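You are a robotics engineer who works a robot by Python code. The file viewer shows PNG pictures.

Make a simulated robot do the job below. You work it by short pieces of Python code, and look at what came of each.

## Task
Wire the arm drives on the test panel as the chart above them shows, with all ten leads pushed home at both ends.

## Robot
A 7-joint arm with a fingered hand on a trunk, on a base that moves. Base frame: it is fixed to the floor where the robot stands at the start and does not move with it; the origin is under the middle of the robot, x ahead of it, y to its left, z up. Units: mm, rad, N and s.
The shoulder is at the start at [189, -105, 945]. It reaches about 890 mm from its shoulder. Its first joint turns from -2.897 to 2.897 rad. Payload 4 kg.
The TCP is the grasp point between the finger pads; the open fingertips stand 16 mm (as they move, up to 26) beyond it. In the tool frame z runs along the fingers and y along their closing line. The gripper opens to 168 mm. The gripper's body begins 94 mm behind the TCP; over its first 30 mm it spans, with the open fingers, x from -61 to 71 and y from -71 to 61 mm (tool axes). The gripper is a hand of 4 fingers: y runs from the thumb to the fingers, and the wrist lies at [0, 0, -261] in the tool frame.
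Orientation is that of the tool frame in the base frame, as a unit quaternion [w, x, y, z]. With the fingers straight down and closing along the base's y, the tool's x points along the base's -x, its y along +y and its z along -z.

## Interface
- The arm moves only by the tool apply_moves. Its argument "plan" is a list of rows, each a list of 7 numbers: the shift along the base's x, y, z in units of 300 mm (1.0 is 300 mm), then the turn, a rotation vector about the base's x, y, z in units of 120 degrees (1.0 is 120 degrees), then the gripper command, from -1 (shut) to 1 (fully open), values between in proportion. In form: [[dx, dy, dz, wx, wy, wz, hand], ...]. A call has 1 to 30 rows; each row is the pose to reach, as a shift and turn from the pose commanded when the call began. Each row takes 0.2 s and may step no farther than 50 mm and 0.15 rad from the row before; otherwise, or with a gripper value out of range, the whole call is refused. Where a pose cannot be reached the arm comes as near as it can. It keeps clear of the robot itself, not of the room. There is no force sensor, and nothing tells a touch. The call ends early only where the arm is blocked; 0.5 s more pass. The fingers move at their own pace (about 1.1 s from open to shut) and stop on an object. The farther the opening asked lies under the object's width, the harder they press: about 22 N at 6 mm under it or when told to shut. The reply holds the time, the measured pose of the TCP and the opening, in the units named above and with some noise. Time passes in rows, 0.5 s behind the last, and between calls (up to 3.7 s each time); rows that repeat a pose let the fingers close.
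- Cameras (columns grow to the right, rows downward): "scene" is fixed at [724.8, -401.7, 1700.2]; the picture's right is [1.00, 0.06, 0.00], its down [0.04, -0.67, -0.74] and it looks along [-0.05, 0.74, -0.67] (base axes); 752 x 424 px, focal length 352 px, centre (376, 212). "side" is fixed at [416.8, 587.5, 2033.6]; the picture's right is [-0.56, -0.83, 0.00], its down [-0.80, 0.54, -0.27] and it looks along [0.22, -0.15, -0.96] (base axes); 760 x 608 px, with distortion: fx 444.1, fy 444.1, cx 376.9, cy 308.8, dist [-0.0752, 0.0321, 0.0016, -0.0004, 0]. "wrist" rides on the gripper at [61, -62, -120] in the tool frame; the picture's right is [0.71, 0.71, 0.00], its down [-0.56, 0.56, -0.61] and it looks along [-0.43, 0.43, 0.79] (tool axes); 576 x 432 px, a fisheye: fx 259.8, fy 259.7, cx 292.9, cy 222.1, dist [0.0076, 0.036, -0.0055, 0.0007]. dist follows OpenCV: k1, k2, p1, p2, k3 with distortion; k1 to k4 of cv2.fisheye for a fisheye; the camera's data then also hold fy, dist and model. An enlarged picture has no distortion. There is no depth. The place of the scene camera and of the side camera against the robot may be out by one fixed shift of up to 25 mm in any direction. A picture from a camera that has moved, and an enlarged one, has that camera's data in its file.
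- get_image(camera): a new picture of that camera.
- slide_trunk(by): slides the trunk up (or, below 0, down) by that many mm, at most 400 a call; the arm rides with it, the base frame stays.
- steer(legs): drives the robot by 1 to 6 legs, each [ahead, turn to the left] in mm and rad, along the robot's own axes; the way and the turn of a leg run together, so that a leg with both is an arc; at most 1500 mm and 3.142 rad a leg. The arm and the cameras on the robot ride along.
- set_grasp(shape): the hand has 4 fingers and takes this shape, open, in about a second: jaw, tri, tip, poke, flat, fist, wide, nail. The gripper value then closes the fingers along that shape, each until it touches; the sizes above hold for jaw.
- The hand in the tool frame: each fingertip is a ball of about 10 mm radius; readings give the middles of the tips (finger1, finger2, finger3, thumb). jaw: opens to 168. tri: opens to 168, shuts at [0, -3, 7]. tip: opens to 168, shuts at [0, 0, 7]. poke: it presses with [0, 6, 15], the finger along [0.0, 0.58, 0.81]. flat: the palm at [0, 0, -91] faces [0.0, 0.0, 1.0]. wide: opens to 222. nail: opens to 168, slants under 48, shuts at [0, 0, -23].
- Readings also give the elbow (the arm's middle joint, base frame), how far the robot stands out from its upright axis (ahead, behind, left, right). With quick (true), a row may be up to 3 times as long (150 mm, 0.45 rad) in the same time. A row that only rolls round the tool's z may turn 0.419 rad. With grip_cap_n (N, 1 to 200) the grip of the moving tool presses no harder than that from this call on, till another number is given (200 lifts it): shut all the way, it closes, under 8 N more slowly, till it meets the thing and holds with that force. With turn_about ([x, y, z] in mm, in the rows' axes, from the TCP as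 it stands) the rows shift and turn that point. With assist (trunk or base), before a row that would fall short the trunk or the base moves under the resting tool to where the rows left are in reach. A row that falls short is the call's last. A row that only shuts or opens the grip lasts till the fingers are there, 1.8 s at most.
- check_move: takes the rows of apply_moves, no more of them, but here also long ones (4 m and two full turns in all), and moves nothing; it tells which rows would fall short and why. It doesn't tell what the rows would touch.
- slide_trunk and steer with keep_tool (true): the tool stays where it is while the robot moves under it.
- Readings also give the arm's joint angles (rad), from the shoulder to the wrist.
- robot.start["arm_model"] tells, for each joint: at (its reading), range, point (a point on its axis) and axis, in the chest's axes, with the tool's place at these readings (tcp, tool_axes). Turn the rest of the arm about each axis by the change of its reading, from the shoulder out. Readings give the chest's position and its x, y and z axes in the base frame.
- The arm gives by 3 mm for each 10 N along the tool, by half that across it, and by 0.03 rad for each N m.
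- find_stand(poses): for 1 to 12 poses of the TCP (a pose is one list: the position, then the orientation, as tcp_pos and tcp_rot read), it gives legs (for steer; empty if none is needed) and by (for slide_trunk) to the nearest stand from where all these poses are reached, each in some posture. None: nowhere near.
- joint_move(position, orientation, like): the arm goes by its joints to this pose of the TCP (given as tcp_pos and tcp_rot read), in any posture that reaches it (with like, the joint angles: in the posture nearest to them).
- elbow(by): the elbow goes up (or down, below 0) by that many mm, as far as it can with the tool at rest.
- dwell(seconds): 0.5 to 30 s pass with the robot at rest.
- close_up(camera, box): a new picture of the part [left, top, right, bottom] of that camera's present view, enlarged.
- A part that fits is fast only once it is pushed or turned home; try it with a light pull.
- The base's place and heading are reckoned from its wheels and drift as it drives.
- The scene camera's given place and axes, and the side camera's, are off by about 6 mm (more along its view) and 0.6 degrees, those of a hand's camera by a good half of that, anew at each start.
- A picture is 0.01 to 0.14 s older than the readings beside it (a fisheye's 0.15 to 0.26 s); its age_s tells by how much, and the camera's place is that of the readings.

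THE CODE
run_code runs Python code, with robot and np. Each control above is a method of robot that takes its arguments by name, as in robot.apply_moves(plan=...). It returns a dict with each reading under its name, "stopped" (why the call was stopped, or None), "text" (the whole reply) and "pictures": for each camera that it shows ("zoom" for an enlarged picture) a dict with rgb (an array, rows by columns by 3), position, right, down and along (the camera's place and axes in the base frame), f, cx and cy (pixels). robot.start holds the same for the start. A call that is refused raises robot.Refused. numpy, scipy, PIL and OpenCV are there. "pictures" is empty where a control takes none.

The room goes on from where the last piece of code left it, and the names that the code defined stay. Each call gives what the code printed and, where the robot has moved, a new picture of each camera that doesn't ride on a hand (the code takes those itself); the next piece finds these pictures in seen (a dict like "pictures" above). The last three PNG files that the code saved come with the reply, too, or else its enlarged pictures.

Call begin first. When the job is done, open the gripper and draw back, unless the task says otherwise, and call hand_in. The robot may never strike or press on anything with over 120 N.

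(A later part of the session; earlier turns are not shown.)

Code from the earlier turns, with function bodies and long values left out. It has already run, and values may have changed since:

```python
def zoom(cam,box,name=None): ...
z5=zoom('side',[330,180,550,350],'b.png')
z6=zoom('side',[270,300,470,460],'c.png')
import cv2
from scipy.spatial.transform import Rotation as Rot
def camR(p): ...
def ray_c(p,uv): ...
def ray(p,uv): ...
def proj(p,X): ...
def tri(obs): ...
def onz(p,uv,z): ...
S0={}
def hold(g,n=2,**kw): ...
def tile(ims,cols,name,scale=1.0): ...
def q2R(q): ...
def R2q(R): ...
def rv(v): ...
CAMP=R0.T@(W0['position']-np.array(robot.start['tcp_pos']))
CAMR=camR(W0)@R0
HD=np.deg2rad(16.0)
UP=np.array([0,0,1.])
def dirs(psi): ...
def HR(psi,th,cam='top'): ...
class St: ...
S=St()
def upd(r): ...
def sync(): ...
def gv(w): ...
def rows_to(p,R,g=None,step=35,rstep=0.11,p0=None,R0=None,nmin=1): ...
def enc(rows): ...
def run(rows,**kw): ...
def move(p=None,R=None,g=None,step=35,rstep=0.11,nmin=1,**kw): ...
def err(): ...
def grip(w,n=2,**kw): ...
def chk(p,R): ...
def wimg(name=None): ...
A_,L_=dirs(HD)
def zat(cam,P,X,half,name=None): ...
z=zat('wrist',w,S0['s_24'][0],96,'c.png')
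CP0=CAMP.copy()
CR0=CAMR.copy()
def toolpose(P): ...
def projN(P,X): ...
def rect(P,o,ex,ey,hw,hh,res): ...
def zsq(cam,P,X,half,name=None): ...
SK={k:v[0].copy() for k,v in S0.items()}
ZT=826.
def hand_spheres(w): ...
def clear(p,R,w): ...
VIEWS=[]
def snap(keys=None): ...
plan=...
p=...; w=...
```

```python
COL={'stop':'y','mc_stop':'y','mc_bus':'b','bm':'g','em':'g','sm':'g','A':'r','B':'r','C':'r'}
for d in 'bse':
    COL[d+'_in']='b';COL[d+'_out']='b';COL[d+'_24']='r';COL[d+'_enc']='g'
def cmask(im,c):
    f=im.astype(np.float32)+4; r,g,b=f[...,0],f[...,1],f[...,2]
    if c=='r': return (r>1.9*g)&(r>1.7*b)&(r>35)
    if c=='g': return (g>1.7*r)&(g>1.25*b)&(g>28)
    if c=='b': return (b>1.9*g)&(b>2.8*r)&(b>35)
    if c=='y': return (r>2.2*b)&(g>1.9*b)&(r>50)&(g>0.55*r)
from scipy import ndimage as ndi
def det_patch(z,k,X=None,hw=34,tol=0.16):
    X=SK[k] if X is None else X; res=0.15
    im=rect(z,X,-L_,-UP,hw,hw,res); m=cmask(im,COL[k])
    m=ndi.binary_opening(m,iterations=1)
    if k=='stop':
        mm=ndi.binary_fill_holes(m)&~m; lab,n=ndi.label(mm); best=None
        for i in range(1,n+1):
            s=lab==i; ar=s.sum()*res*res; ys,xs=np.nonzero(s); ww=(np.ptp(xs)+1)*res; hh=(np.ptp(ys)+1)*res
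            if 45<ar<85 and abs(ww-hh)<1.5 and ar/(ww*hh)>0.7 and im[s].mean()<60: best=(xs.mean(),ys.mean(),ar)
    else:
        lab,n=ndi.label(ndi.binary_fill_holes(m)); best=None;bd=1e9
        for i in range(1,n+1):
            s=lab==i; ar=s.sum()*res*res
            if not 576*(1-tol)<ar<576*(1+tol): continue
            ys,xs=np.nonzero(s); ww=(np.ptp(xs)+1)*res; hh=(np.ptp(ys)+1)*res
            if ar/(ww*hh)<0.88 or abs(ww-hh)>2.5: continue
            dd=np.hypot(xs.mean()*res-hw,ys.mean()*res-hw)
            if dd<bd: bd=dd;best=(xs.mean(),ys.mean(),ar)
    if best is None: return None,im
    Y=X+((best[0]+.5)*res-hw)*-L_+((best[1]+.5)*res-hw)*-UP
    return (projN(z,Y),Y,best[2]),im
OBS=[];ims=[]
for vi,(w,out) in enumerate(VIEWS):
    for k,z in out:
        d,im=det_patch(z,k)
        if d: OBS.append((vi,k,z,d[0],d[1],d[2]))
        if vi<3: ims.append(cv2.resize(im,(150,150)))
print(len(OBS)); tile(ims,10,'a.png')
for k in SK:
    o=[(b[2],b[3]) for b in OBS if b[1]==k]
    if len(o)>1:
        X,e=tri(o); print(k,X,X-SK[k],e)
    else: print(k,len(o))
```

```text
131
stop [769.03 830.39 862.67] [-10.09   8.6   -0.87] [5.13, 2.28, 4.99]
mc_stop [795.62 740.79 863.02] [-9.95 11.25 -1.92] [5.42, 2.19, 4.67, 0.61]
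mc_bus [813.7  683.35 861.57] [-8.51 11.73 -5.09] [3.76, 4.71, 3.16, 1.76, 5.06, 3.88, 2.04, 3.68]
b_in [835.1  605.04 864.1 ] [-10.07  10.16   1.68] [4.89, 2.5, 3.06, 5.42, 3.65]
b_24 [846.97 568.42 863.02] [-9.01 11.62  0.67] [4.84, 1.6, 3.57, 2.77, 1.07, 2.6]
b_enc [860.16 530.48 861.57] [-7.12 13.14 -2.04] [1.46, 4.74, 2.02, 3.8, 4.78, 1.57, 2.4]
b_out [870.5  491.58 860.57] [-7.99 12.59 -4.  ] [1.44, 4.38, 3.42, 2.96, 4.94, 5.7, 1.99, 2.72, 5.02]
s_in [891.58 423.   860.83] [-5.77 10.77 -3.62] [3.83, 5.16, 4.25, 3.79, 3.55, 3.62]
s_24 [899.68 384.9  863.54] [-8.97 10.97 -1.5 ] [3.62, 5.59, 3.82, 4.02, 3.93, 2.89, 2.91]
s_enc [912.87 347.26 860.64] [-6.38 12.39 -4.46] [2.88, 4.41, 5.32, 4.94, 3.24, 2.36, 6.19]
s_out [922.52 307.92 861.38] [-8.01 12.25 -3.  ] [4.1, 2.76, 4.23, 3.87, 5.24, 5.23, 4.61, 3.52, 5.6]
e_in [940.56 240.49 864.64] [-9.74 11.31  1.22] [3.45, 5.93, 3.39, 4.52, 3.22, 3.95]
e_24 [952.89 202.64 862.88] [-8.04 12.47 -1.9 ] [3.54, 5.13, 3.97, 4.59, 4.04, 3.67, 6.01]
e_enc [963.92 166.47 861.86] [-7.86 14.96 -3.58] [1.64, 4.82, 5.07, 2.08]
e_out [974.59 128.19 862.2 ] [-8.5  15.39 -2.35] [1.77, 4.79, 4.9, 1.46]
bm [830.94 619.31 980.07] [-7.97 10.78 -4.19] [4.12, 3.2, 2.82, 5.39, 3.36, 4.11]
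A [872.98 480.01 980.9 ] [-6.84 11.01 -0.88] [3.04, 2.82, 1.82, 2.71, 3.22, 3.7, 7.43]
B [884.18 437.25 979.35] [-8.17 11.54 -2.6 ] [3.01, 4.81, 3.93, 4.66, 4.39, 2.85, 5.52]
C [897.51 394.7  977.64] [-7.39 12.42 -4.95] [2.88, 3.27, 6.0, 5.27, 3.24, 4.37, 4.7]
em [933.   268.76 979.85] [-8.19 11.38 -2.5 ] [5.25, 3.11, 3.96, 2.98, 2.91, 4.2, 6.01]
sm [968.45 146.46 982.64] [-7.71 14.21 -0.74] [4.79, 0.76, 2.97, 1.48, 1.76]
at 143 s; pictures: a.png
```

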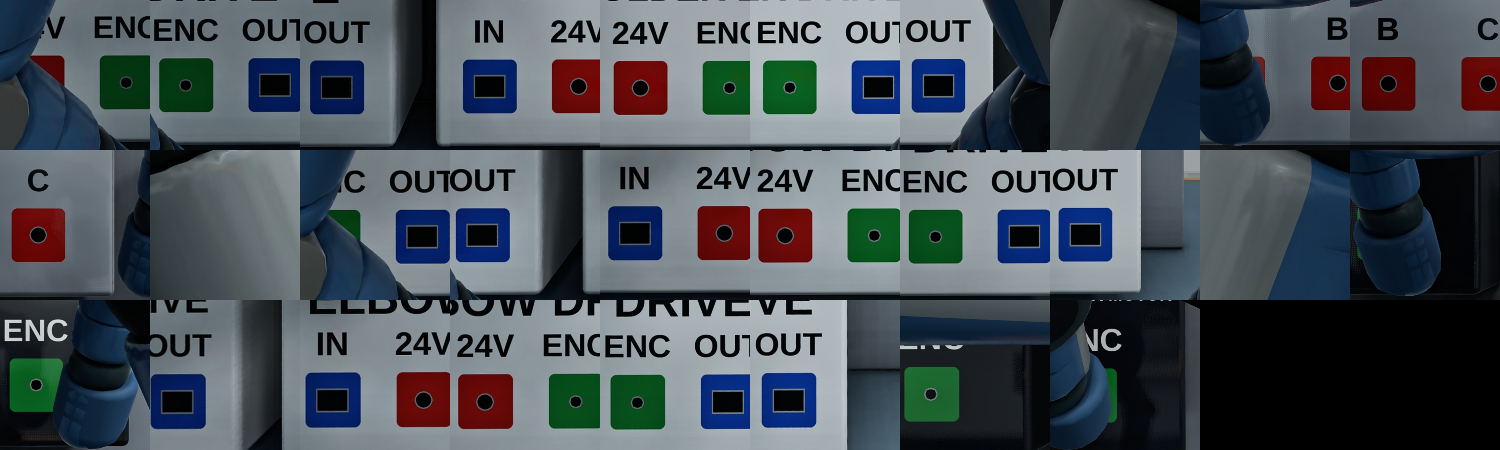

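```python
from scipy.optimize import least_squares
keys=list(SK)
def ba(OBS,fit_f=False,sp=0.5,sr=0.0015):
    nv=len(VIEWS)
    vi=np.array([o[0] for o in OBS]); ki=np.array([keys.index(o[1]) for o in OBS])
    d=np.array([ray_c(o[2],o[3]) for o in OBS])
    pos=np.array([o[2]['position'] for o in OBS]); Rc=np.array([camR(o[2]) for o in OBS])
    X0=np.array([SK[k] for k in keys])
    def res(x):
        dt,dr=x[:3],x[3:6]; X=X0+x[7:7+3*len(keys)].reshape(-1,3); V=x[7+3*len(keys):].reshape(nv,6)
        c=np.einsum('nij,nj->ni',Rc,X[ki]-pos-V[vi,:3])
        piv=CR0@(-CP0)
        c=Rot.from_rotvec(V[vi,3:]).apply(c-piv)+piv
        c=(c-dt)@rv(dr).T
        dd=d.copy(); dd[:,:2]*=1+x[6]; dd/=np.linalg.norm(dd,axis=1)[:,None]
        cn=c/np.linalg.norm(c,axis=1)[:,None]
        e=(cn-dd)[:,:2]/0.0005
        return np.r_[e.ravel(),(V[:,:3]/sp).ravel(),(V[:,3:]/sr).ravel(),x[6]/(0.02 if fit_f else 1e-5)]
    s=least_squares(res,np.zeros(7+3*len(keys)+6*nv),loss='soft_l1',f_scale=2,x_scale='jac')
    x=s.x; e=res(x)[:2*len(OBS)].reshape(-1,2)*0.5
    return x[:3],x[3:6],x[6],X0+x[7:7+3*len(keys)].reshape(-1,3),x[7+3*len(keys):].reshape(nv,6),e
for ff in (True,False):
    dt,dr,df,X,V,e=ba(OBS,ff)
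    print(dt,np.rad2deg(dr),df,'rms mrad',e.std(),np.abs(e).max(),'V',V[:,:3].std(0),V[:,3:].std(0)*1000)
print(np.c_[V[:,:3],V[:,3:]*1000])
c=X.mean(0); u,s,vt=np.linalg.svd(X-c); nrm=vt[2]*np.sign(vt[2][0]); print(np.round(nrm,4).tolist(),np.rad2deg(np.arctan2(nrm[1],nrm[0])))
a,l=dirs(np.arctan2(nrm[1],nrm[0]))
for k,x in zip(keys,X): print(k,x,np.array([(x-c)@a,(x-c)@l]))
```

```text
[-4.05 -1.    1.22] [-0.06  0.09 -0.07] 0.005417048112716614 rms mrad 0.42528976765064586 3.1182429384400967 V [0.41 0.7  0.55] [0.82 0.67 0.84]
[-4.08 -1.18  0.17] [-0.05  0.08 -0.06] 1.357264977169674e-07 rms mrad 0.4518620850043202 3.5035422256857185 V [0.42 0.69 0.57] [0.79 0.61 0.83]
[[-0.53  0.46  1.06  0.65 -0.49  1.05]
 [ 0.41 -0.16  0.23  0.68 -0.2  -1.43]
 [ 0.14 -0.94 -0.01 -0.64  0.26 -0.66]
 [-0.36  0.04  0.2  -0.1  -0.61  0.1 ]
 [-0.31 -0.22 -0.72 -0.59 -0.53  0.7 ]
 [ 0.39 -0.29  0.56 -0.27  0.44  0.46]
 [ 0.11  0.3  -0.05  0.07 -0.04 -0.51]
 [-0.38  0.41 -0.58 -0.66 -1.12 -0.18]
 [-0.39 -0.63 -0.05  0.56 -0.    0.71]
 [ 0.63 -1.02 -0.23 -1.01  1.16 -0.9 ]
 [ 0.62 -0.19 -1.03 -2.65  0.49 -0.89]
 [-0.09 -0.69 -0.31  0.98  0.95  1.04]
 [-0.03  0.69 -0.61 -0.19 -0.06  0.91]
 [-0.32  0.38 -0.26 -0.33  0.32  0.85]
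 [-0.05  0.66 -0.47 -0.12  0.28 -0.28]
 [ 0.58 -0.04  0.86  0.77 -1.1  -0.23]
 [-0.71  1.16 -0.06  0.64  0.7  -0.52]
 [-0.82 -0.75  0.05  1.11 -0.77 -0.62]
 [-0.16 -0.46  1.18  0.01  0.08 -1.22]
 [ 0.64  0.08 -0.21  0.8   0.17 -0.14]
 [ 0.46  0.89 -0.18  0.66  0.53 -0.64]
 [-0.39  0.34  0.38 -0.01 -0.7   2.21]
 [ 0.1  -0.44 -0.51 -0.65 -0.55  0.22]
 [ 0.27 -0.6   1.05 -0.49 -0.15  0.57]
 [ 0.19  1.98  0.37  0.24  0.94 -0.27]]
[0.9606, 0.2779, 0.0008] 16.13779817301601
stop [772.95 831.47 859.9 ] [ -0.44 420.13]
mc_stop [799.79 740.27 859.92] [ -0.01 325.06]
mc_bus [816.52 682.66 859.97] [  0.04 265.08]
b_in [838.77 605.66 859.89] [  0.01 184.92]
b_24 [850.02 567.23 859.8 ] [  0.14 144.88]
b_enc [861.29 528.72 859.7 ] [  0.26 104.76]
b_out [872.23 490.3  859.78] [ 0.09 64.81]
s_in [891.48 422.98 860.  ] [-0.12 -5.21]
s_24 [902.76 384.66 859.8 ] [  0.06 -45.15]
s_enc [913.82 346.3  859.91] [  0.02 -85.08]
s_out [924.97 308.01 859.89] [   0.09 -124.96]
e_in [944.23 240.66 860.15] [  -0.13 -195.01]
e_24 [955.5  202.41 859.87] [   0.07 -234.88]
e_enc [966.82 164.15 859.65] [   0.3  -274.78]
e_out [977.67 125.6  859.8 ] [   0.01 -314.82]
bm [834.66 620.09 977.99] [  0.08 199.93]
A [875.   480.66 977.75] [ 0.07 54.78]
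B [887.6  437.55 977.67] [0.19 9.87]
C [899.95 394.3  977.67] [  0.03 -35.11]
em [935.94 269.45 977.76] [  -0.1  -165.05]
sm [971.27 145.26 977.97] [  -0.68 -294.16]
at 143 s; pictures: none, as the robot has not moved
```

```python
HD=float(np.arctan2(nrm[1],nrm[0])); A_,L_=dirs(HD)
LAT=dict(stop=420,mc_stop=325,mc_bus=265,b_in=185,b_24=145,b_enc=105,b_out=65,s_in=-5,s_24=-45,s_enc=-85,s_out=-125,e_in=-195,e_24=-235,e_enc=-275,e_out=-315,bm=200,A=55,B=10,C=-35,em=-165,sm=-295)
O_=np.r_[c[:2],0]+0.05*A_
for k in keys: SK[k]=O_+LAT[k]*L_+UP*(977.8 if k in('bm','A','B','C','em','sm') else 859.9)
DT,DR=dt.copy(),rv(dr)
def fixw(P):
    if P.get('fixed'): return P
    Q=dict(P); Rc=camR(P); Q['tool']=toolpose(P); Q['position']=np.array(P['position'])+Rc.T@DT; M=DR@Rc
    Q['right'],Q['down'],Q['along']=M; Q['fixed']=True; return Q
def W(name=None): return fixw(wimg(name))
def WZ(w,X,half=48,name=None): return fixw(zsq('wrist',w,X,half,name))
def pan(X): X=np.array(X); return np.array([(X-O_)@A_,(X-O_)@L_,X[2]])
def unpan(a,l,z): return O_+a*A_+l*L_+z*UP
OFF=np.array([-7,12,-4.5])
ZT=820.
T=np.array([654,680,832.])+OFF
move(S.cp-60*A_+UP*20)
PV=[]
for psi,th,cam in [(HD,30,'right'),(HD,15,'rear'),(HD,35,'left'),(HD,45,'top')]:
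    R=HR(psi,th,cam); p=T+UP*(75 if th<40 else 80)
    print(clear(p,R,130),chk(p,R).split('\n')[0])
    move(p,R); robot.dwell(seconds=0.5); w=W(); PV.append((w,WZ(w,T,48)))
tile([v[1]['rgb'] for v in PV],2,'a.png'); tile([v[0]['rgb'] for v in PV],2,'b.png')
```

```text
(np.float64(39.92131787901337), np.float64(100.82158581324775)) every row is in reach
(np.float64(52.01256657406009), np.float64(97.21183253279827)) every row is in reach
(np.float64(36.34745161452918), np.float64(102.79238603550733)) every row is in reach
(np.float64(35.05025253169413), np.float64(107.79977102212655)) every row is in reach
at 160 s; pictures: scene, side, a.png, b.png
```

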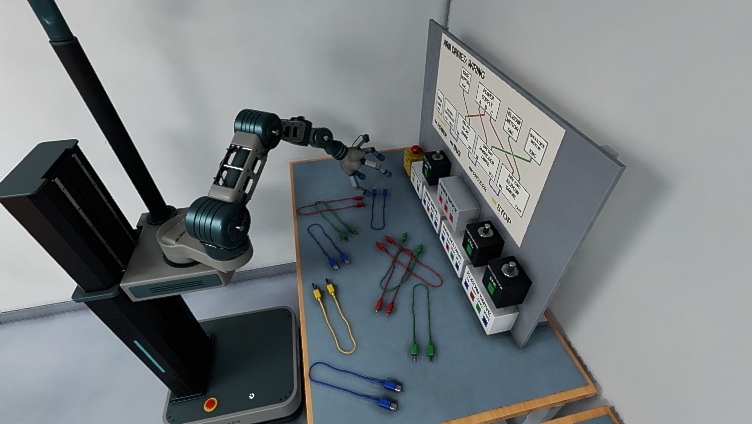

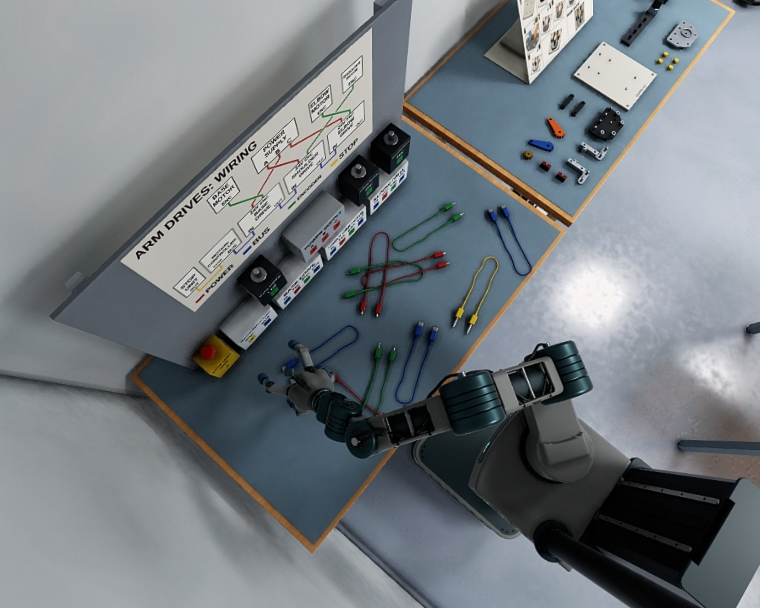

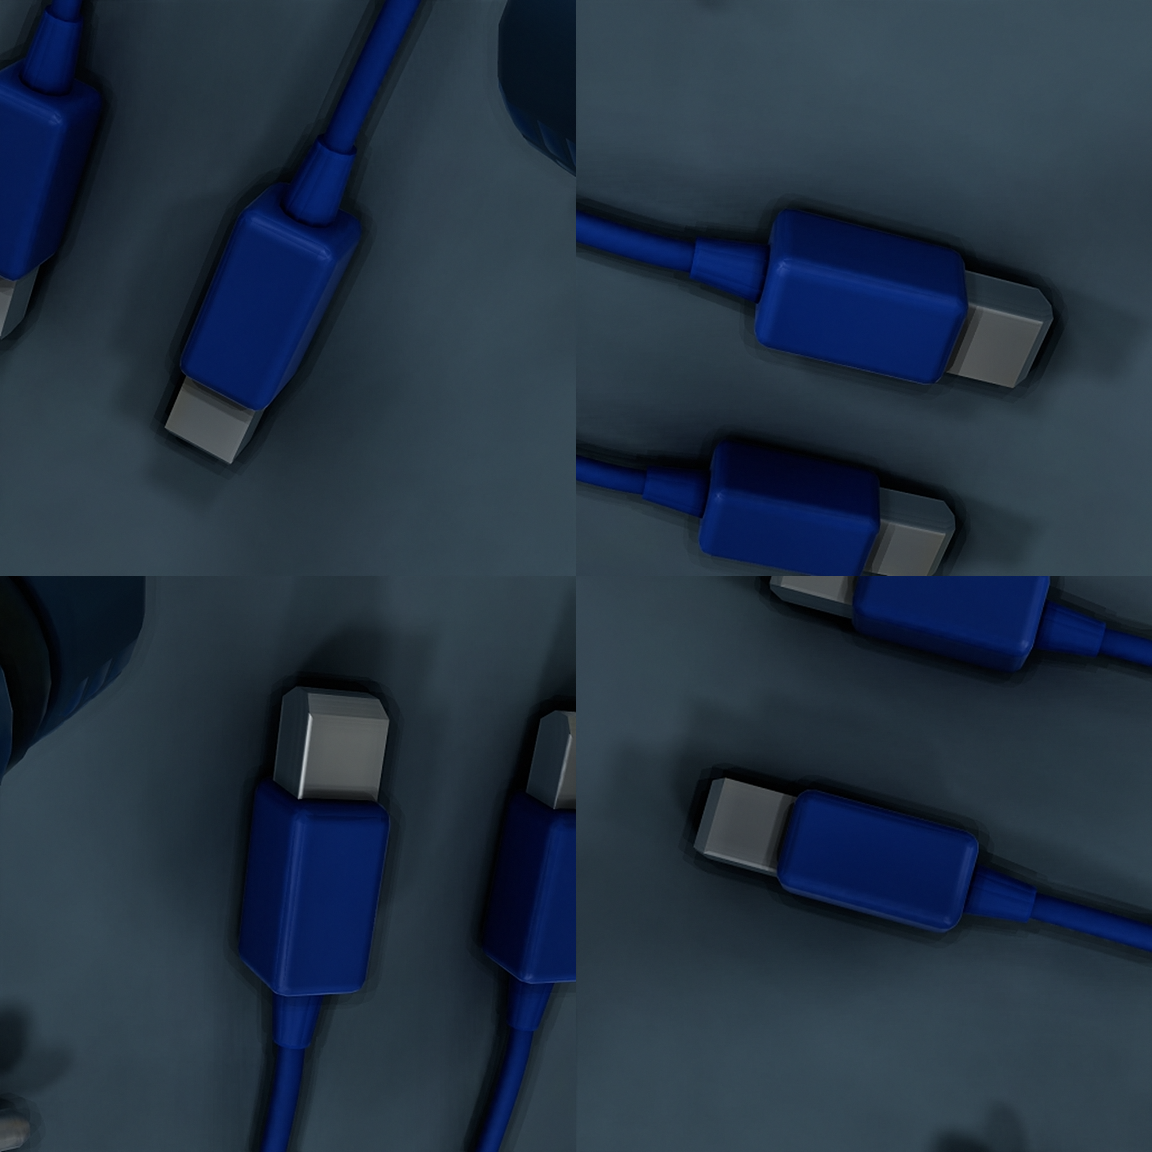

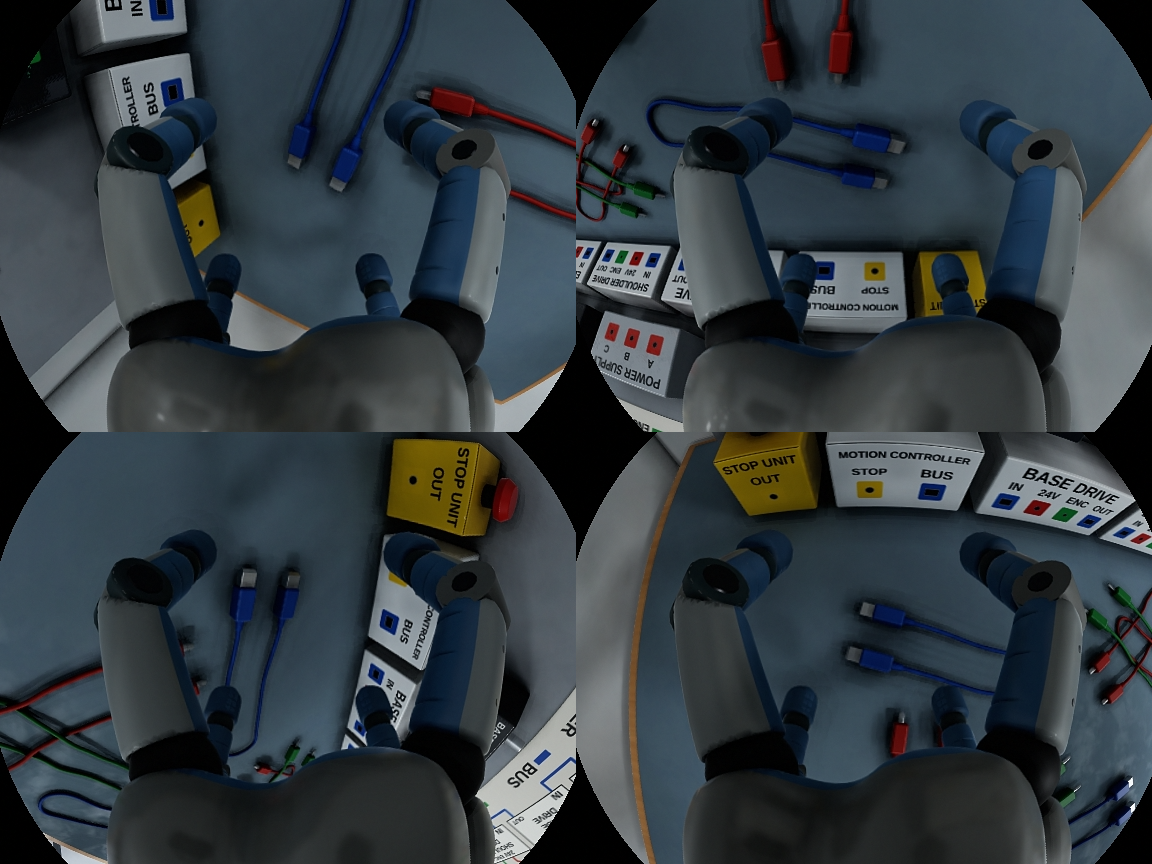

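```python
def fib(n):
    i=np.arange(n)+.5; ph=np.arccos(1-2*i/n); th=np.pi*(1+5**.5)*i
    return np.c_[np.cos(th)*np.sin(ph),np.sin(th)*np.sin(ph),np.cos(ph)]
FIB=np.r_[fib(300),np.eye(3),-np.eye(3)]
# plug frame: origin at the front face of the body, x towards the pin, y left, z up
def body_pts(D):
    L,Wd,H,r=D['L'],D['W'],D['H'],D['r']
    sg=np.where(FIB>=0,1,-1)
    P=[]
    for s in [(a,b,c) for a in(1,-1) for b in(1,-1) for c in(1,-1)]:
        s=np.array(s); n=np.abs(FIB[::6].tolist()+np.eye(3).tolist())*s
        P.append(np.array([-L/2,0,0])+s*np.array([L/2-r,Wd/2-r,H/2-r])+r*n)
    return np.concatenate(P)
def ring(x,r,n=24):
    t=np.arange(n)*2*np.pi/n; return np.c_[np.full(n,x),r*np.cos(t),r*np.sin(t)]
def relief_pts(D): return np.r_[ring(-D['L'],D.get('r1',4.3)),ring(-D['L']-D.get('Lr',11),D.get('r2',3.2))]
def pin_pts(D):
    if 'pd' in D: return np.r_[ring(0,D['pd']/2),ring(D['pl']-D['ch'],D['pd']/2),ring(D['pl'],max(D['pd']/2-D['ch2'],0.3))]
    f=lambda x,a,b:[[x,sa*a,sb*b] for sa in(1,-1) for sb in(1,-1)]
    return np.array(f(0,D['pw']/2,D['ph']/2)+f(D['pl']-D['ch'],D['pw']/2,D['ph']/2)+f(D['pl'],D['pw']/2-D['ch2'],D['ph']/2-D['ch2']))
def hull(P,X):
    uv=projN(P,X); idx=cv2.convexHull(uv.astype(np.float32),returnPoints=False).ravel(); return idx,uv[idx]
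def contour(P,Xw,sp=5):
    idx,uv=hull(P,Xw); nx=np.roll(uv,-1,0); seg=np.linalg.norm(nx-uv,axis=1); cs=np.r_[0,np.cumsum(seg)]
    s=np.arange(0,cs[-1],sp); j=np.clip(np.searchsorted(cs,s,side='right')-1,0,len(seg)-1); t=(s-cs[j])/np.maximum(seg[j],1e-9)
    d=(nx-uv)[j]/np.maximum(seg[j],1e-9)[:,None]; n=np.c_[d[:,1],-d[:,0]]; q=uv[j]+t[:,None]*(nx-uv)[j]
    n*=np.sign(np.sum(n*(q-uv.mean(0)),1))[:,None]
    return idx[j],np.roll(idx,-1)[j],t,q,n
def cscore(im,c):
    f=cv2.GaussianBlur(im.astype(np.float32),(0,0),0.8)+3; r,g,b=f[...,0],f[...,1],f[...,2]
    if c=='r': s=np.log(r/np.maximum(g,b))-np.log(1.7)
    if c=='g': s=np.minimum(np.log(g/r)-np.log(1.6),np.log(g/b)-np.log(1.22))
    if c=='b': s=np.log(b/np.maximum(g,r))-np.log(1.95)
    if c=='y': s=np.log(np.minimum(r,g*1.2)/b)-np.log(1.8)
    return s
def samp(I,uv): return ndi.map_coordinates(I,[uv[...,1]-.5,uv[...,0]-.5],order=1,mode='nearest')
def inside(poly,q,m=0): return np.array([cv2.pointPolygonTest(poly.astype(np.float32),(float(a),float(b)),True)>-m for a,b in q])
def draw(P,o,R,D,im=None,col=(255,255,0)):
    im=(np.clip((P['rgb']/255.)**0.65,0,1)*255).astype(np.uint8) if im is None else im
    for f in (body_pts,relief_pts,pin_pts):
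        _,uv=hull(P,o+f(D)@R.T); cv2.polylines(im,[np.round((uv-.5)*16).astype(np.int32)],True,col,1,cv2.LINE_AA,4)
    return im
def fit_plug(Ps,c,o,R,D,free=(),prior=None,ranges=(30,20,12,8,5,4),occl=None,verbose=False):
    D=dict(D); Sc=[cscore(P['rgb'],c) for P in Ps]
    for rg in ranges:
        C=[]
        for P,I in zip(Ps,Sc):
            i0,i1,t,q,n=contour(P,o+body_pts(D)@R.T)
            _,hr=hull(P,o+relief_pts(D)@R.T); _,hp=hull(P,o+pin_pts(D)@R.T)
            ok=~inside(hr,q,4)
            if (P['position']-o)@R[:,0]>0: ok&=~inside(hp,q,3)
            H,Wd=I.shape; ok&=(q[:,0]>3)&(q[:,0]<Wd-3)&(q[:,1]>3)&(q[:,1]<H-3)
            if occl is not None: ok&=~occl(P,q,o+((1-t)[:,None]*body_pts(D)[i0]+t[:,None]*body_pts(D)[i1])@R.T)
            ss=np.arange(-rg,rg+.01,0.5); v=samp(I,q[:,None]+ss[None,:,None]*n[:,None])
            tgt=np.zeros(len(q))
            for a in range(len(q)):
                if not ok[a]: continue
                cr=np.nonzero((v[a,:-1]>0)&(v[a,1:]<=0))[0]
                if len(cr)==0: ok[a]=False; continue
                b=cr[np.argmin(np.abs(ss[cr]))]; tgt[a]=ss[b]+0.5*v[a,b]/(v[a,b]-v[a,b+1])
            C.append((P,i0[ok],i1[ok],t[ok],(q+tgt[:,None]*n)[ok],n[ok]))
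        def unp(x):
            DD=dict(D)
            for k,f in enumerate(free): DD[f]=D[f]+x[6+k]
            return o+x[:3],rv(x[3:6])@R,DD
        def res(x):
            oo,RR,DD=unp(x); X=oo+body_pts(DD)@RR.T; e=[]
            for P,i0,i1,t,q,n in C:
                if len(t)==0: continue
                uv=projN(P,X); e.append(np.sum(((1-t)[:,None]*uv[i0]+t[:,None]*uv[i1]-q)*n,1))
            e=np.concatenate(e) if e else np.zeros(0); sc=max(rg/4,1.0)
            e=np.sign(e)*sc*np.sqrt(np.log1p((e/sc)**2))/2
            return np.r_[e,prior(oo,RR) if prior else [],x[:3]*0.02,x[3:6]*0.5,x[6:]*0.05]
        s=least_squares(res,np.zeros(6+len(free)),x_scale=[1,1,1,.05,.05,.05]+[1]*len(free),max_nfev=15,diff_step=None)
        n_=sum(len(c_[3]) for c_ in C); rms=2*np.sqrt(np.mean(s.fun[:n_]**2)) if n_ else 99
        o,R,D=unp(s.x)
        if verbose: print(rg,n_,rms,o)
    return o,R,D,(n_,round(float(rms),2))
def Rz(a): return rv([0,0,a])
def ypr(R): 
    e=Rot.from_matrix(R).as_euler('ZYX',degrees=True); return np.array([e[0],-e[1],e[2]])
Ps=[v[1] for v in PV]
c1,e=tri([(Ps[0],(165,428)),(Ps[2],(389,144)),(Ps[3],(147,202)),(Ps[1],(441,387))]);print(c1,e)
c2,e=tri([(Ps[0],(232,463)),(Ps[2],(310,138)),(Ps[3],(129,277)),(Ps[1],(467,323))]);print(c2,e,np.linalg.norm(c1-c2))
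yaw=np.arctan2(*(c1-c2)[[1,0]])+np.pi/2
DIM={'b':dict(L=30,W=16,H=14,r=2,pw=12,ph=8,pl=14,ch=2,ch2=1.5)}
R=Rz(yaw); o=(c1+c2)/2-UP*4-R[:,0]*12
o,R,D,q=fit_plug(Ps,'b',o,R,DIM['b'],free=('L','W','H','r'),verbose=True)
print(o,ypr(R),D,q,(c1+c2)/2-o)
tile([draw(P,o,R,D) for P in Ps],2,'a.png')
```

```text
[652.94 716.2  830.18] [0.17, 0.73, 0.78, 1.31]
[641.41 715.73 830.13] [0.32, 0.66, 0.92, 1.06] 11.536959203365548
30 442 4.247223640310654 [647.54 704.95 826.  ]
20 410 3.299349193540096 [647.57 705.07 826.03]
12 397 2.628694979711583 [647.68 705.82 824.45]
8 359 1.6957898533604239 [647.49 705.73 824.45]
5 273 0.9269964447352478 [647.45 705.75 824.37]
4 250 0.671046596959036 [647.43 705.73 824.39]
[647.43 705.73 824.39] [91.22  0.77 -0.79] {'L': np.float64(28.128422288477466), 'W': np.float64(14.88006129632648), 'H': np.float64(15.816016788975638), 'r': np.float64(2.531102952239226), 'pw': 12, 'ph': 8, 'pl': 14, 'ch': 2, 'ch2': 1.5} (250, 0.67) [-0.25 10.23  5.77]
at 160 s; pictures: a.png
```

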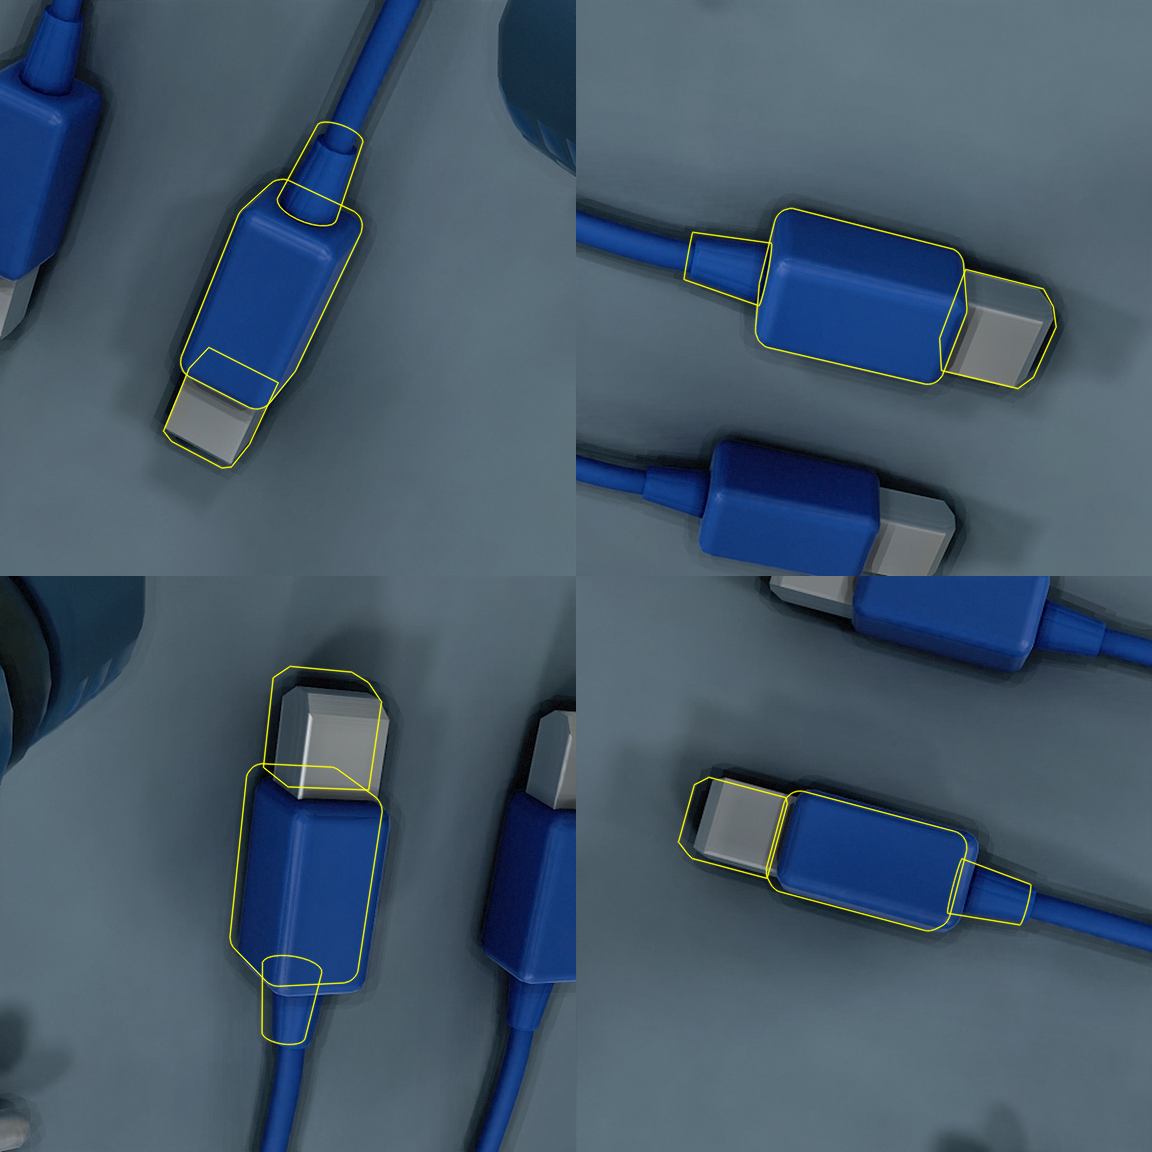

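```python
def multi_fit(Ps,c,o,R,D,free=('L','W','H','r'),it=3):
    Ps=[dict(P) for P in Ps]; tot=np.zeros((len(Ps),3))
    for k in range(it):
        sh=[]
        for P in Ps:
            v=o-P['position']; v/=np.linalg.norm(v)
            pr=lambda oo,RR: np.r_[Rot.from_matrix(RR@R.T).as_rotvec()*200,(oo-o)@v*8]
            o1,R1,_,q=fit_plug([P],c,o,R,D,prior=pr,ranges=(25,15,8,5) if k==0 else (8,5)); sh.append(o1-o)
        sh=np.array(sh); o=o+sh.mean(0); sh-=sh.mean(0); tot+=sh
        for P,s_ in zip(Ps,sh): P['position']=P['position']-s_
        o,R,D,q=fit_plug(Ps,c,o,R,D,free=free,ranges=(8,5,4))
    return o,R,D,q,Ps,tot
o,R,D,q,Ps2,tot=multi_fit(Ps,'b',o,R,dict(DIM['b'],L=28,W=15,H=15))
print(o,ypr(R),D,q,tot)
c1,e=tri([(Ps2[0],(165,428)),(Ps2[2],(389,144)),(Ps2[3],(147,202)),(Ps2[1],(441,387))]);print(R.T@(c1-o),e)
c2,e=tri([(Ps2[0],(232,463)),(Ps2[2],(310,138)),(Ps2[3],(129,277)),(Ps2[1],(467,323))]);print(R.T@(c2-o),e)
D['pl']=13
tile([draw(P,o,R,D) for P in Ps2],2,'a.png',0.8)
def survey(T,views):
    out=[]
    for psi,th,cam in views:
        R=HR(psi,th,cam); p=T+UP*(75 if th<40 else 80); t=chk(p,R).split('\n')[0]
        if 'every' not in t or min(clear(p,R,130))<25: print('skip',t); continue
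        move(p,R); robot.dwell(seconds=1.0); w=W(); out.append(WZ(w,T,48))
    return out
TR=onz(z6,(200,330),831)+OFF; TG=onz(z6,(410,198),831)+OFF; TY=onz(z5,(441,470),831)+OFF; print(TR,TG,TY)
PR=survey(TR,[(HD,35,'left'),(HD,10,'rear'),(HD,30,'right')])
PG=survey(TG,[(HD,30,'right'),(HD,10,'rear'),(HD,35,'left')])
PY=survey(TY,[(HD,25,'left'),(HD,10,'rear'),(HD,25,'right')])
tile([p['rgb'] for p in PR+PG+PY],3,'b.png')
```

```text
[647.95 705.02 824.49] [90.71 -0.19 -1.31] {'L': np.float64(27.962041596776725), 'W': np.float64(14.943937580638398), 'H': np.float64(15.570315326511786), 'r': np.float64(2.4596580516922066), 'pw': 12, 'ph': 8, 'pl': 14, 'ch': 2, 'ch2': 1.5} (414, 0.48) [[-0.42  0.81 -0.21]
 [-0.5   0.58 -0.2 ]
 [ 0.52 -0.51  0.63]
 [ 0.4  -0.88 -0.22]]
[11.41 -5.62  4.52] [0.33, 0.25, 0.18, 0.38]
[11.08  5.98  4.74] [0.22, 0.15, 0.18, 0.22]
[589.26 655.78 826.5 ] [584.22 478.25 826.5 ] [549.64 225.85 826.5 ]
at 198 s; pictures: scene, side, a.png, b.png
```

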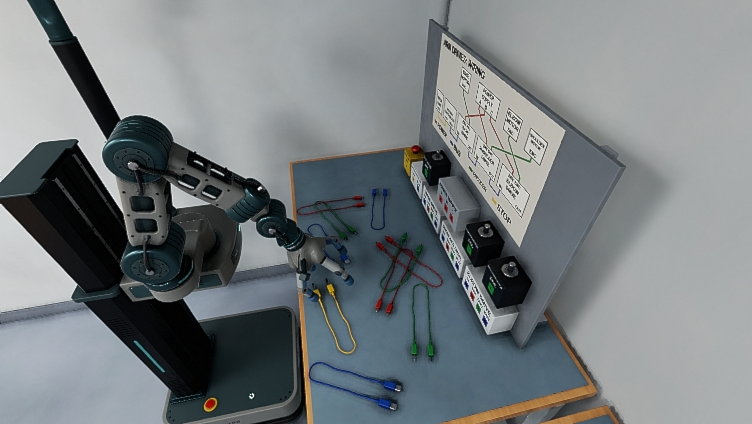

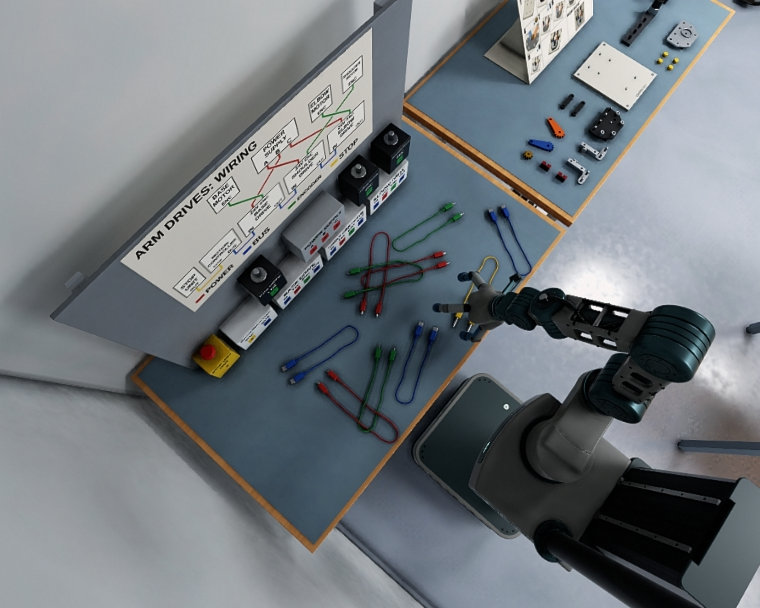

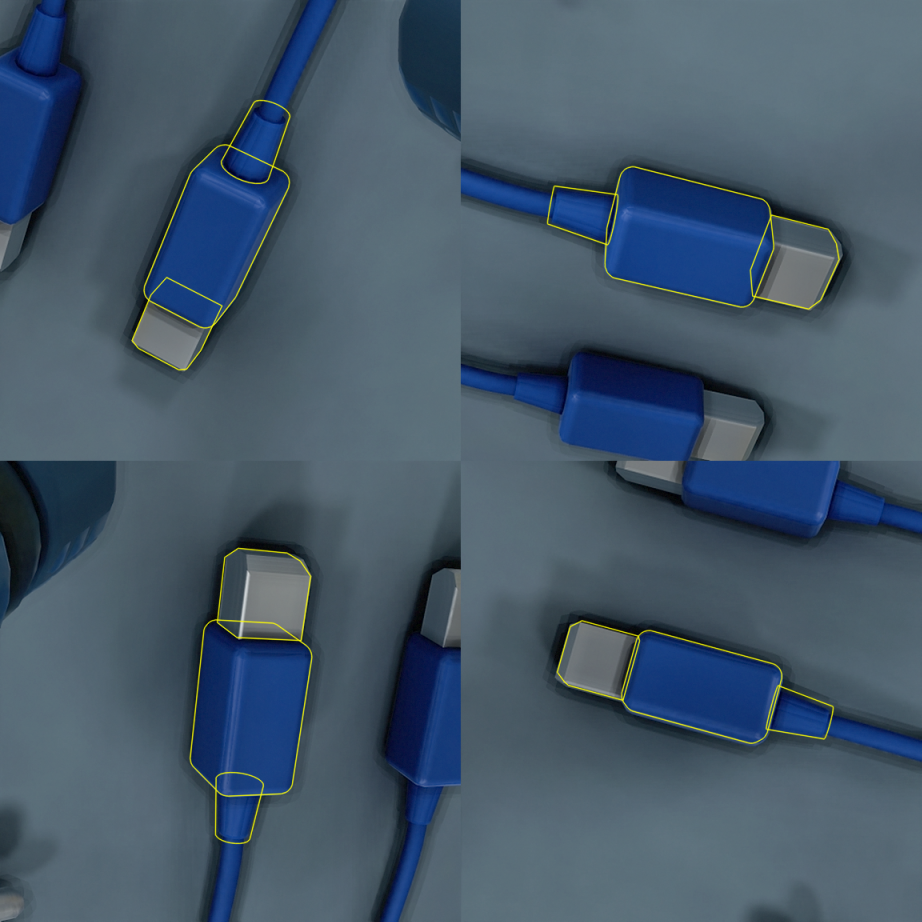

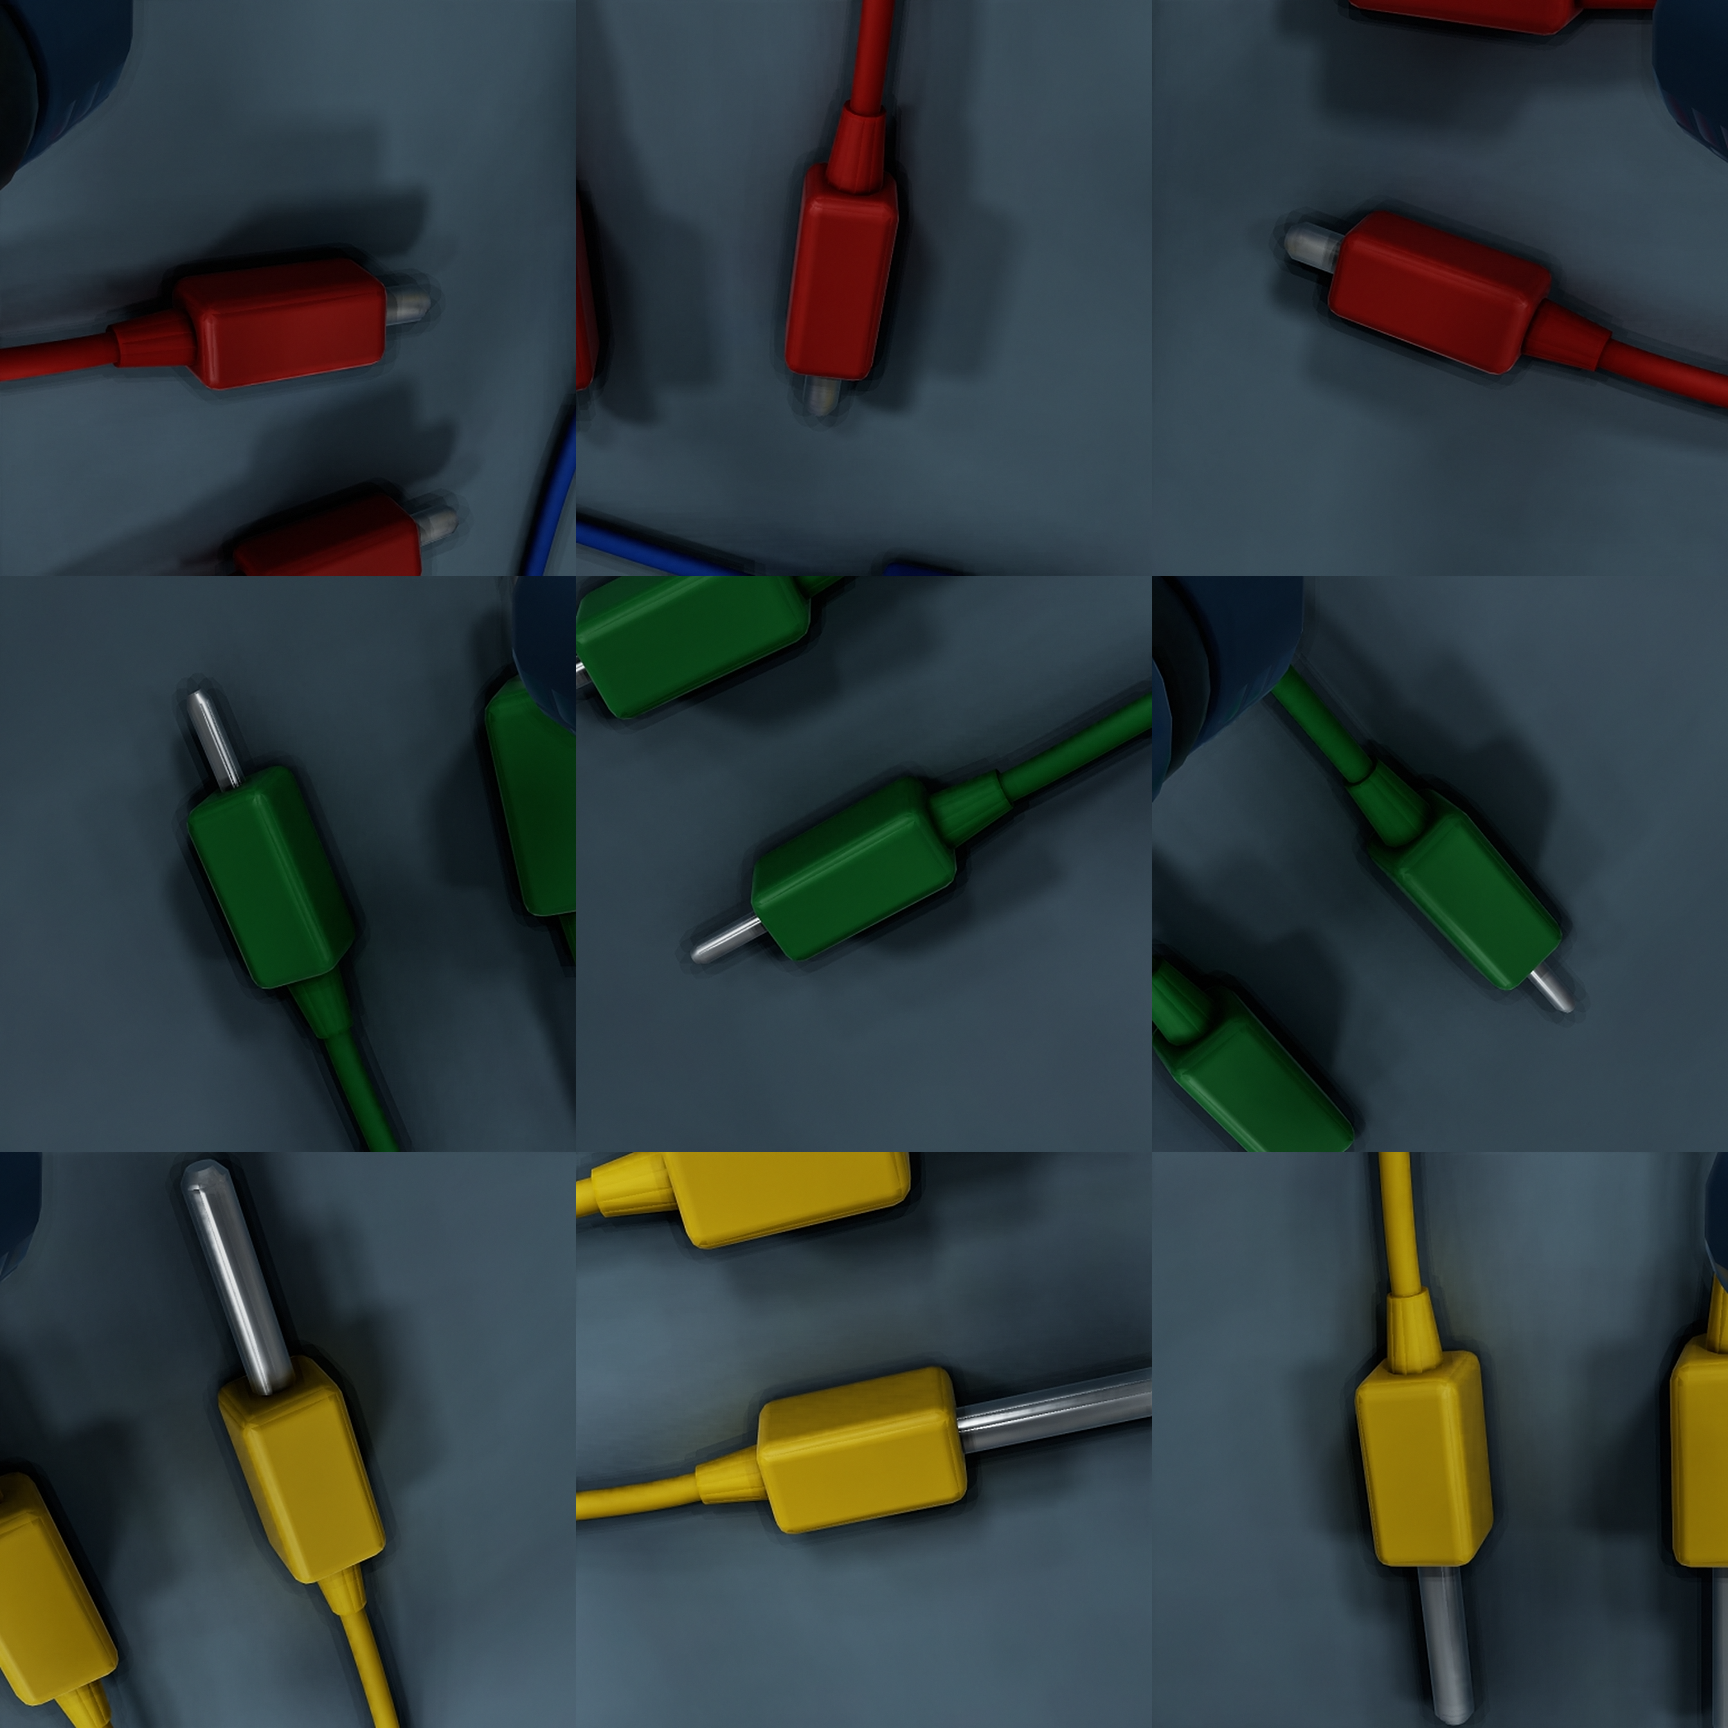

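```python
DIM['b']=dict(L=28,W=15,H=15.5,r=2.3,pw=12,ph=9,pl=13,ch=2,ch2=1.5,Lr=10,r1=4.1,r2=3.0)
DIM['r']=dict(L=28,W=13,H=13,r=2.0,pd=5.5,pl=9.5,ch=2,ch2=1.5,Lr=10,r1=4.1,r2=3.0)
DIM['g']=dict(L=26,W=13,H=13,r=2.0,pd=3.5,pl=14,ch=1.5,ch2=1.0,Lr=10,r1=4.1,r2=3.0)
DIM['y']=dict(L=26,W=15,H=15,r=2.0,pd=6.35,pl=30,ch=2,ch2=1.5,Lr=10,r1=4.1,r2=3.0)
ims=[]
for c_,PP,tips,backs in [('r',PR,[(430,300),(820-576,415),(1285-1152,240)],[(115,346),(866-576,110),(1605-1152,350)]),
  ('g',PG,[(194,690-576),(693-576,958-576),(1571-1152,1011-576)],[(338,1030-576),(1005-576,787-576),(1362-1152,775-576)]),
  ('y',PY,[(203,1165-1152),None,(1456-1152,1722-1152)],[(350,1605-1152),(700-576,1485-1152),(1408-1152,1295-1152)])]:
    tp,e1=tri([(P,u) for P,u in zip(PP,tips) if u]); bk,e2=tri(list(zip(PP,backs))); print(c_,tp,bk,np.linalg.norm(tp-bk),e1,e2)
    R=Rz(np.arctan2(*(tp-bk)[[1,0]])); o=tp-R[:,0]*DIM[c_]['pl']
    o,R,D,q,Ps2,tot=multi_fit(PP,c_,o,R,DIM[c_],it=4); print(o,ypr(R),{k:round(float(v),2) for k,v in D.items()},q,tot.round(1).tolist())
    tp,e1=tri([(P,u) for P,u in zip(Ps2,tips) if u]); print('tip',R.T@(tp-o),e1,'bottom',o[2]-D['H']/2)
    ims+=[draw(P,o,R,D) for P in Ps2]
tile(ims,3,'a.png',0.7)
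```

```text
r [610.59 656.18 824.95] [563.55 649.12 824.18] 47.574931192213455 [0.08, 0.84, 0.79] [0.15, 0.52, 0.39]
[601.01 654.56 824.62] [8.24 0.29 0.46] {'L': 28.04, 'W': 13.11, 'H': 13.34, 'r': 2.71, 'pd': 5.5, 'pl': 9.5, 'ch': 2.0, 'ch2': 1.5, 'Lr': 10.0, 'r1': 4.1, 'r2': 3.0} (314, 0.34) [[-0.1, 0.2, -0.0], [-0.5, -0.5, -0.4], [0.5, 0.3, 0.4]]
tip [9.5  0.21 0.67] [0.08, 0.13, 0.07] bottom 817.9510629878436
g [604.5  458.02 826.44] [566.65 493.11 826.13] 51.613994839381746 [0.12, 1.29, 1.33] [0.14, 1.36, 1.49]
[594.47 467.52 826.37] [-42.98   0.06   0.08] {'L': 28.1, 'W': 13.18, 'H': 13.42, 'r': 2.83, 'pd': 3.5, 'pl': 14.0, 'ch': 1.5, 'ch2': 1.0, 'Lr': 10.0, 'r1': 4.1, 'r2': 3.0} (308, 0.46) [[0.1, -0.0, 0.1], [-1.1, -0.4, -0.6], [1.1, 0.4, 0.5]]
tip [13.6  -0.34  0.62] [0.11, 0.17, 0.12] bottom 819.662716514831
y [528.   262.82 828.08] [560.48 204.   827.63] 67.18572308590184 [0.39, 0.39] [0.69, 0.75, 0.14]
[542.02 237.11 827.85] [119.13   0.3   -0.93] {'L': 28.05, 'W': 15.23, 'H': 15.2, 'r': 2.76, 'pd': 6.35, 'pl': 30.0, 'ch': 2.0, 'ch2': 1.5, 'Lr': 10.0, 'r1': 4.1, 'r2': 3.0} (317, 0.45) [[0.5, -0.1, 0.2], [-0.7, 0.6, -0.2], [0.2, -0.5, 0.1]]
tip [29.67 -0.02  0.2 ] [0.2, 0.2] bottom 820.2512246045702
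at 198 s; pictures: a.png
```

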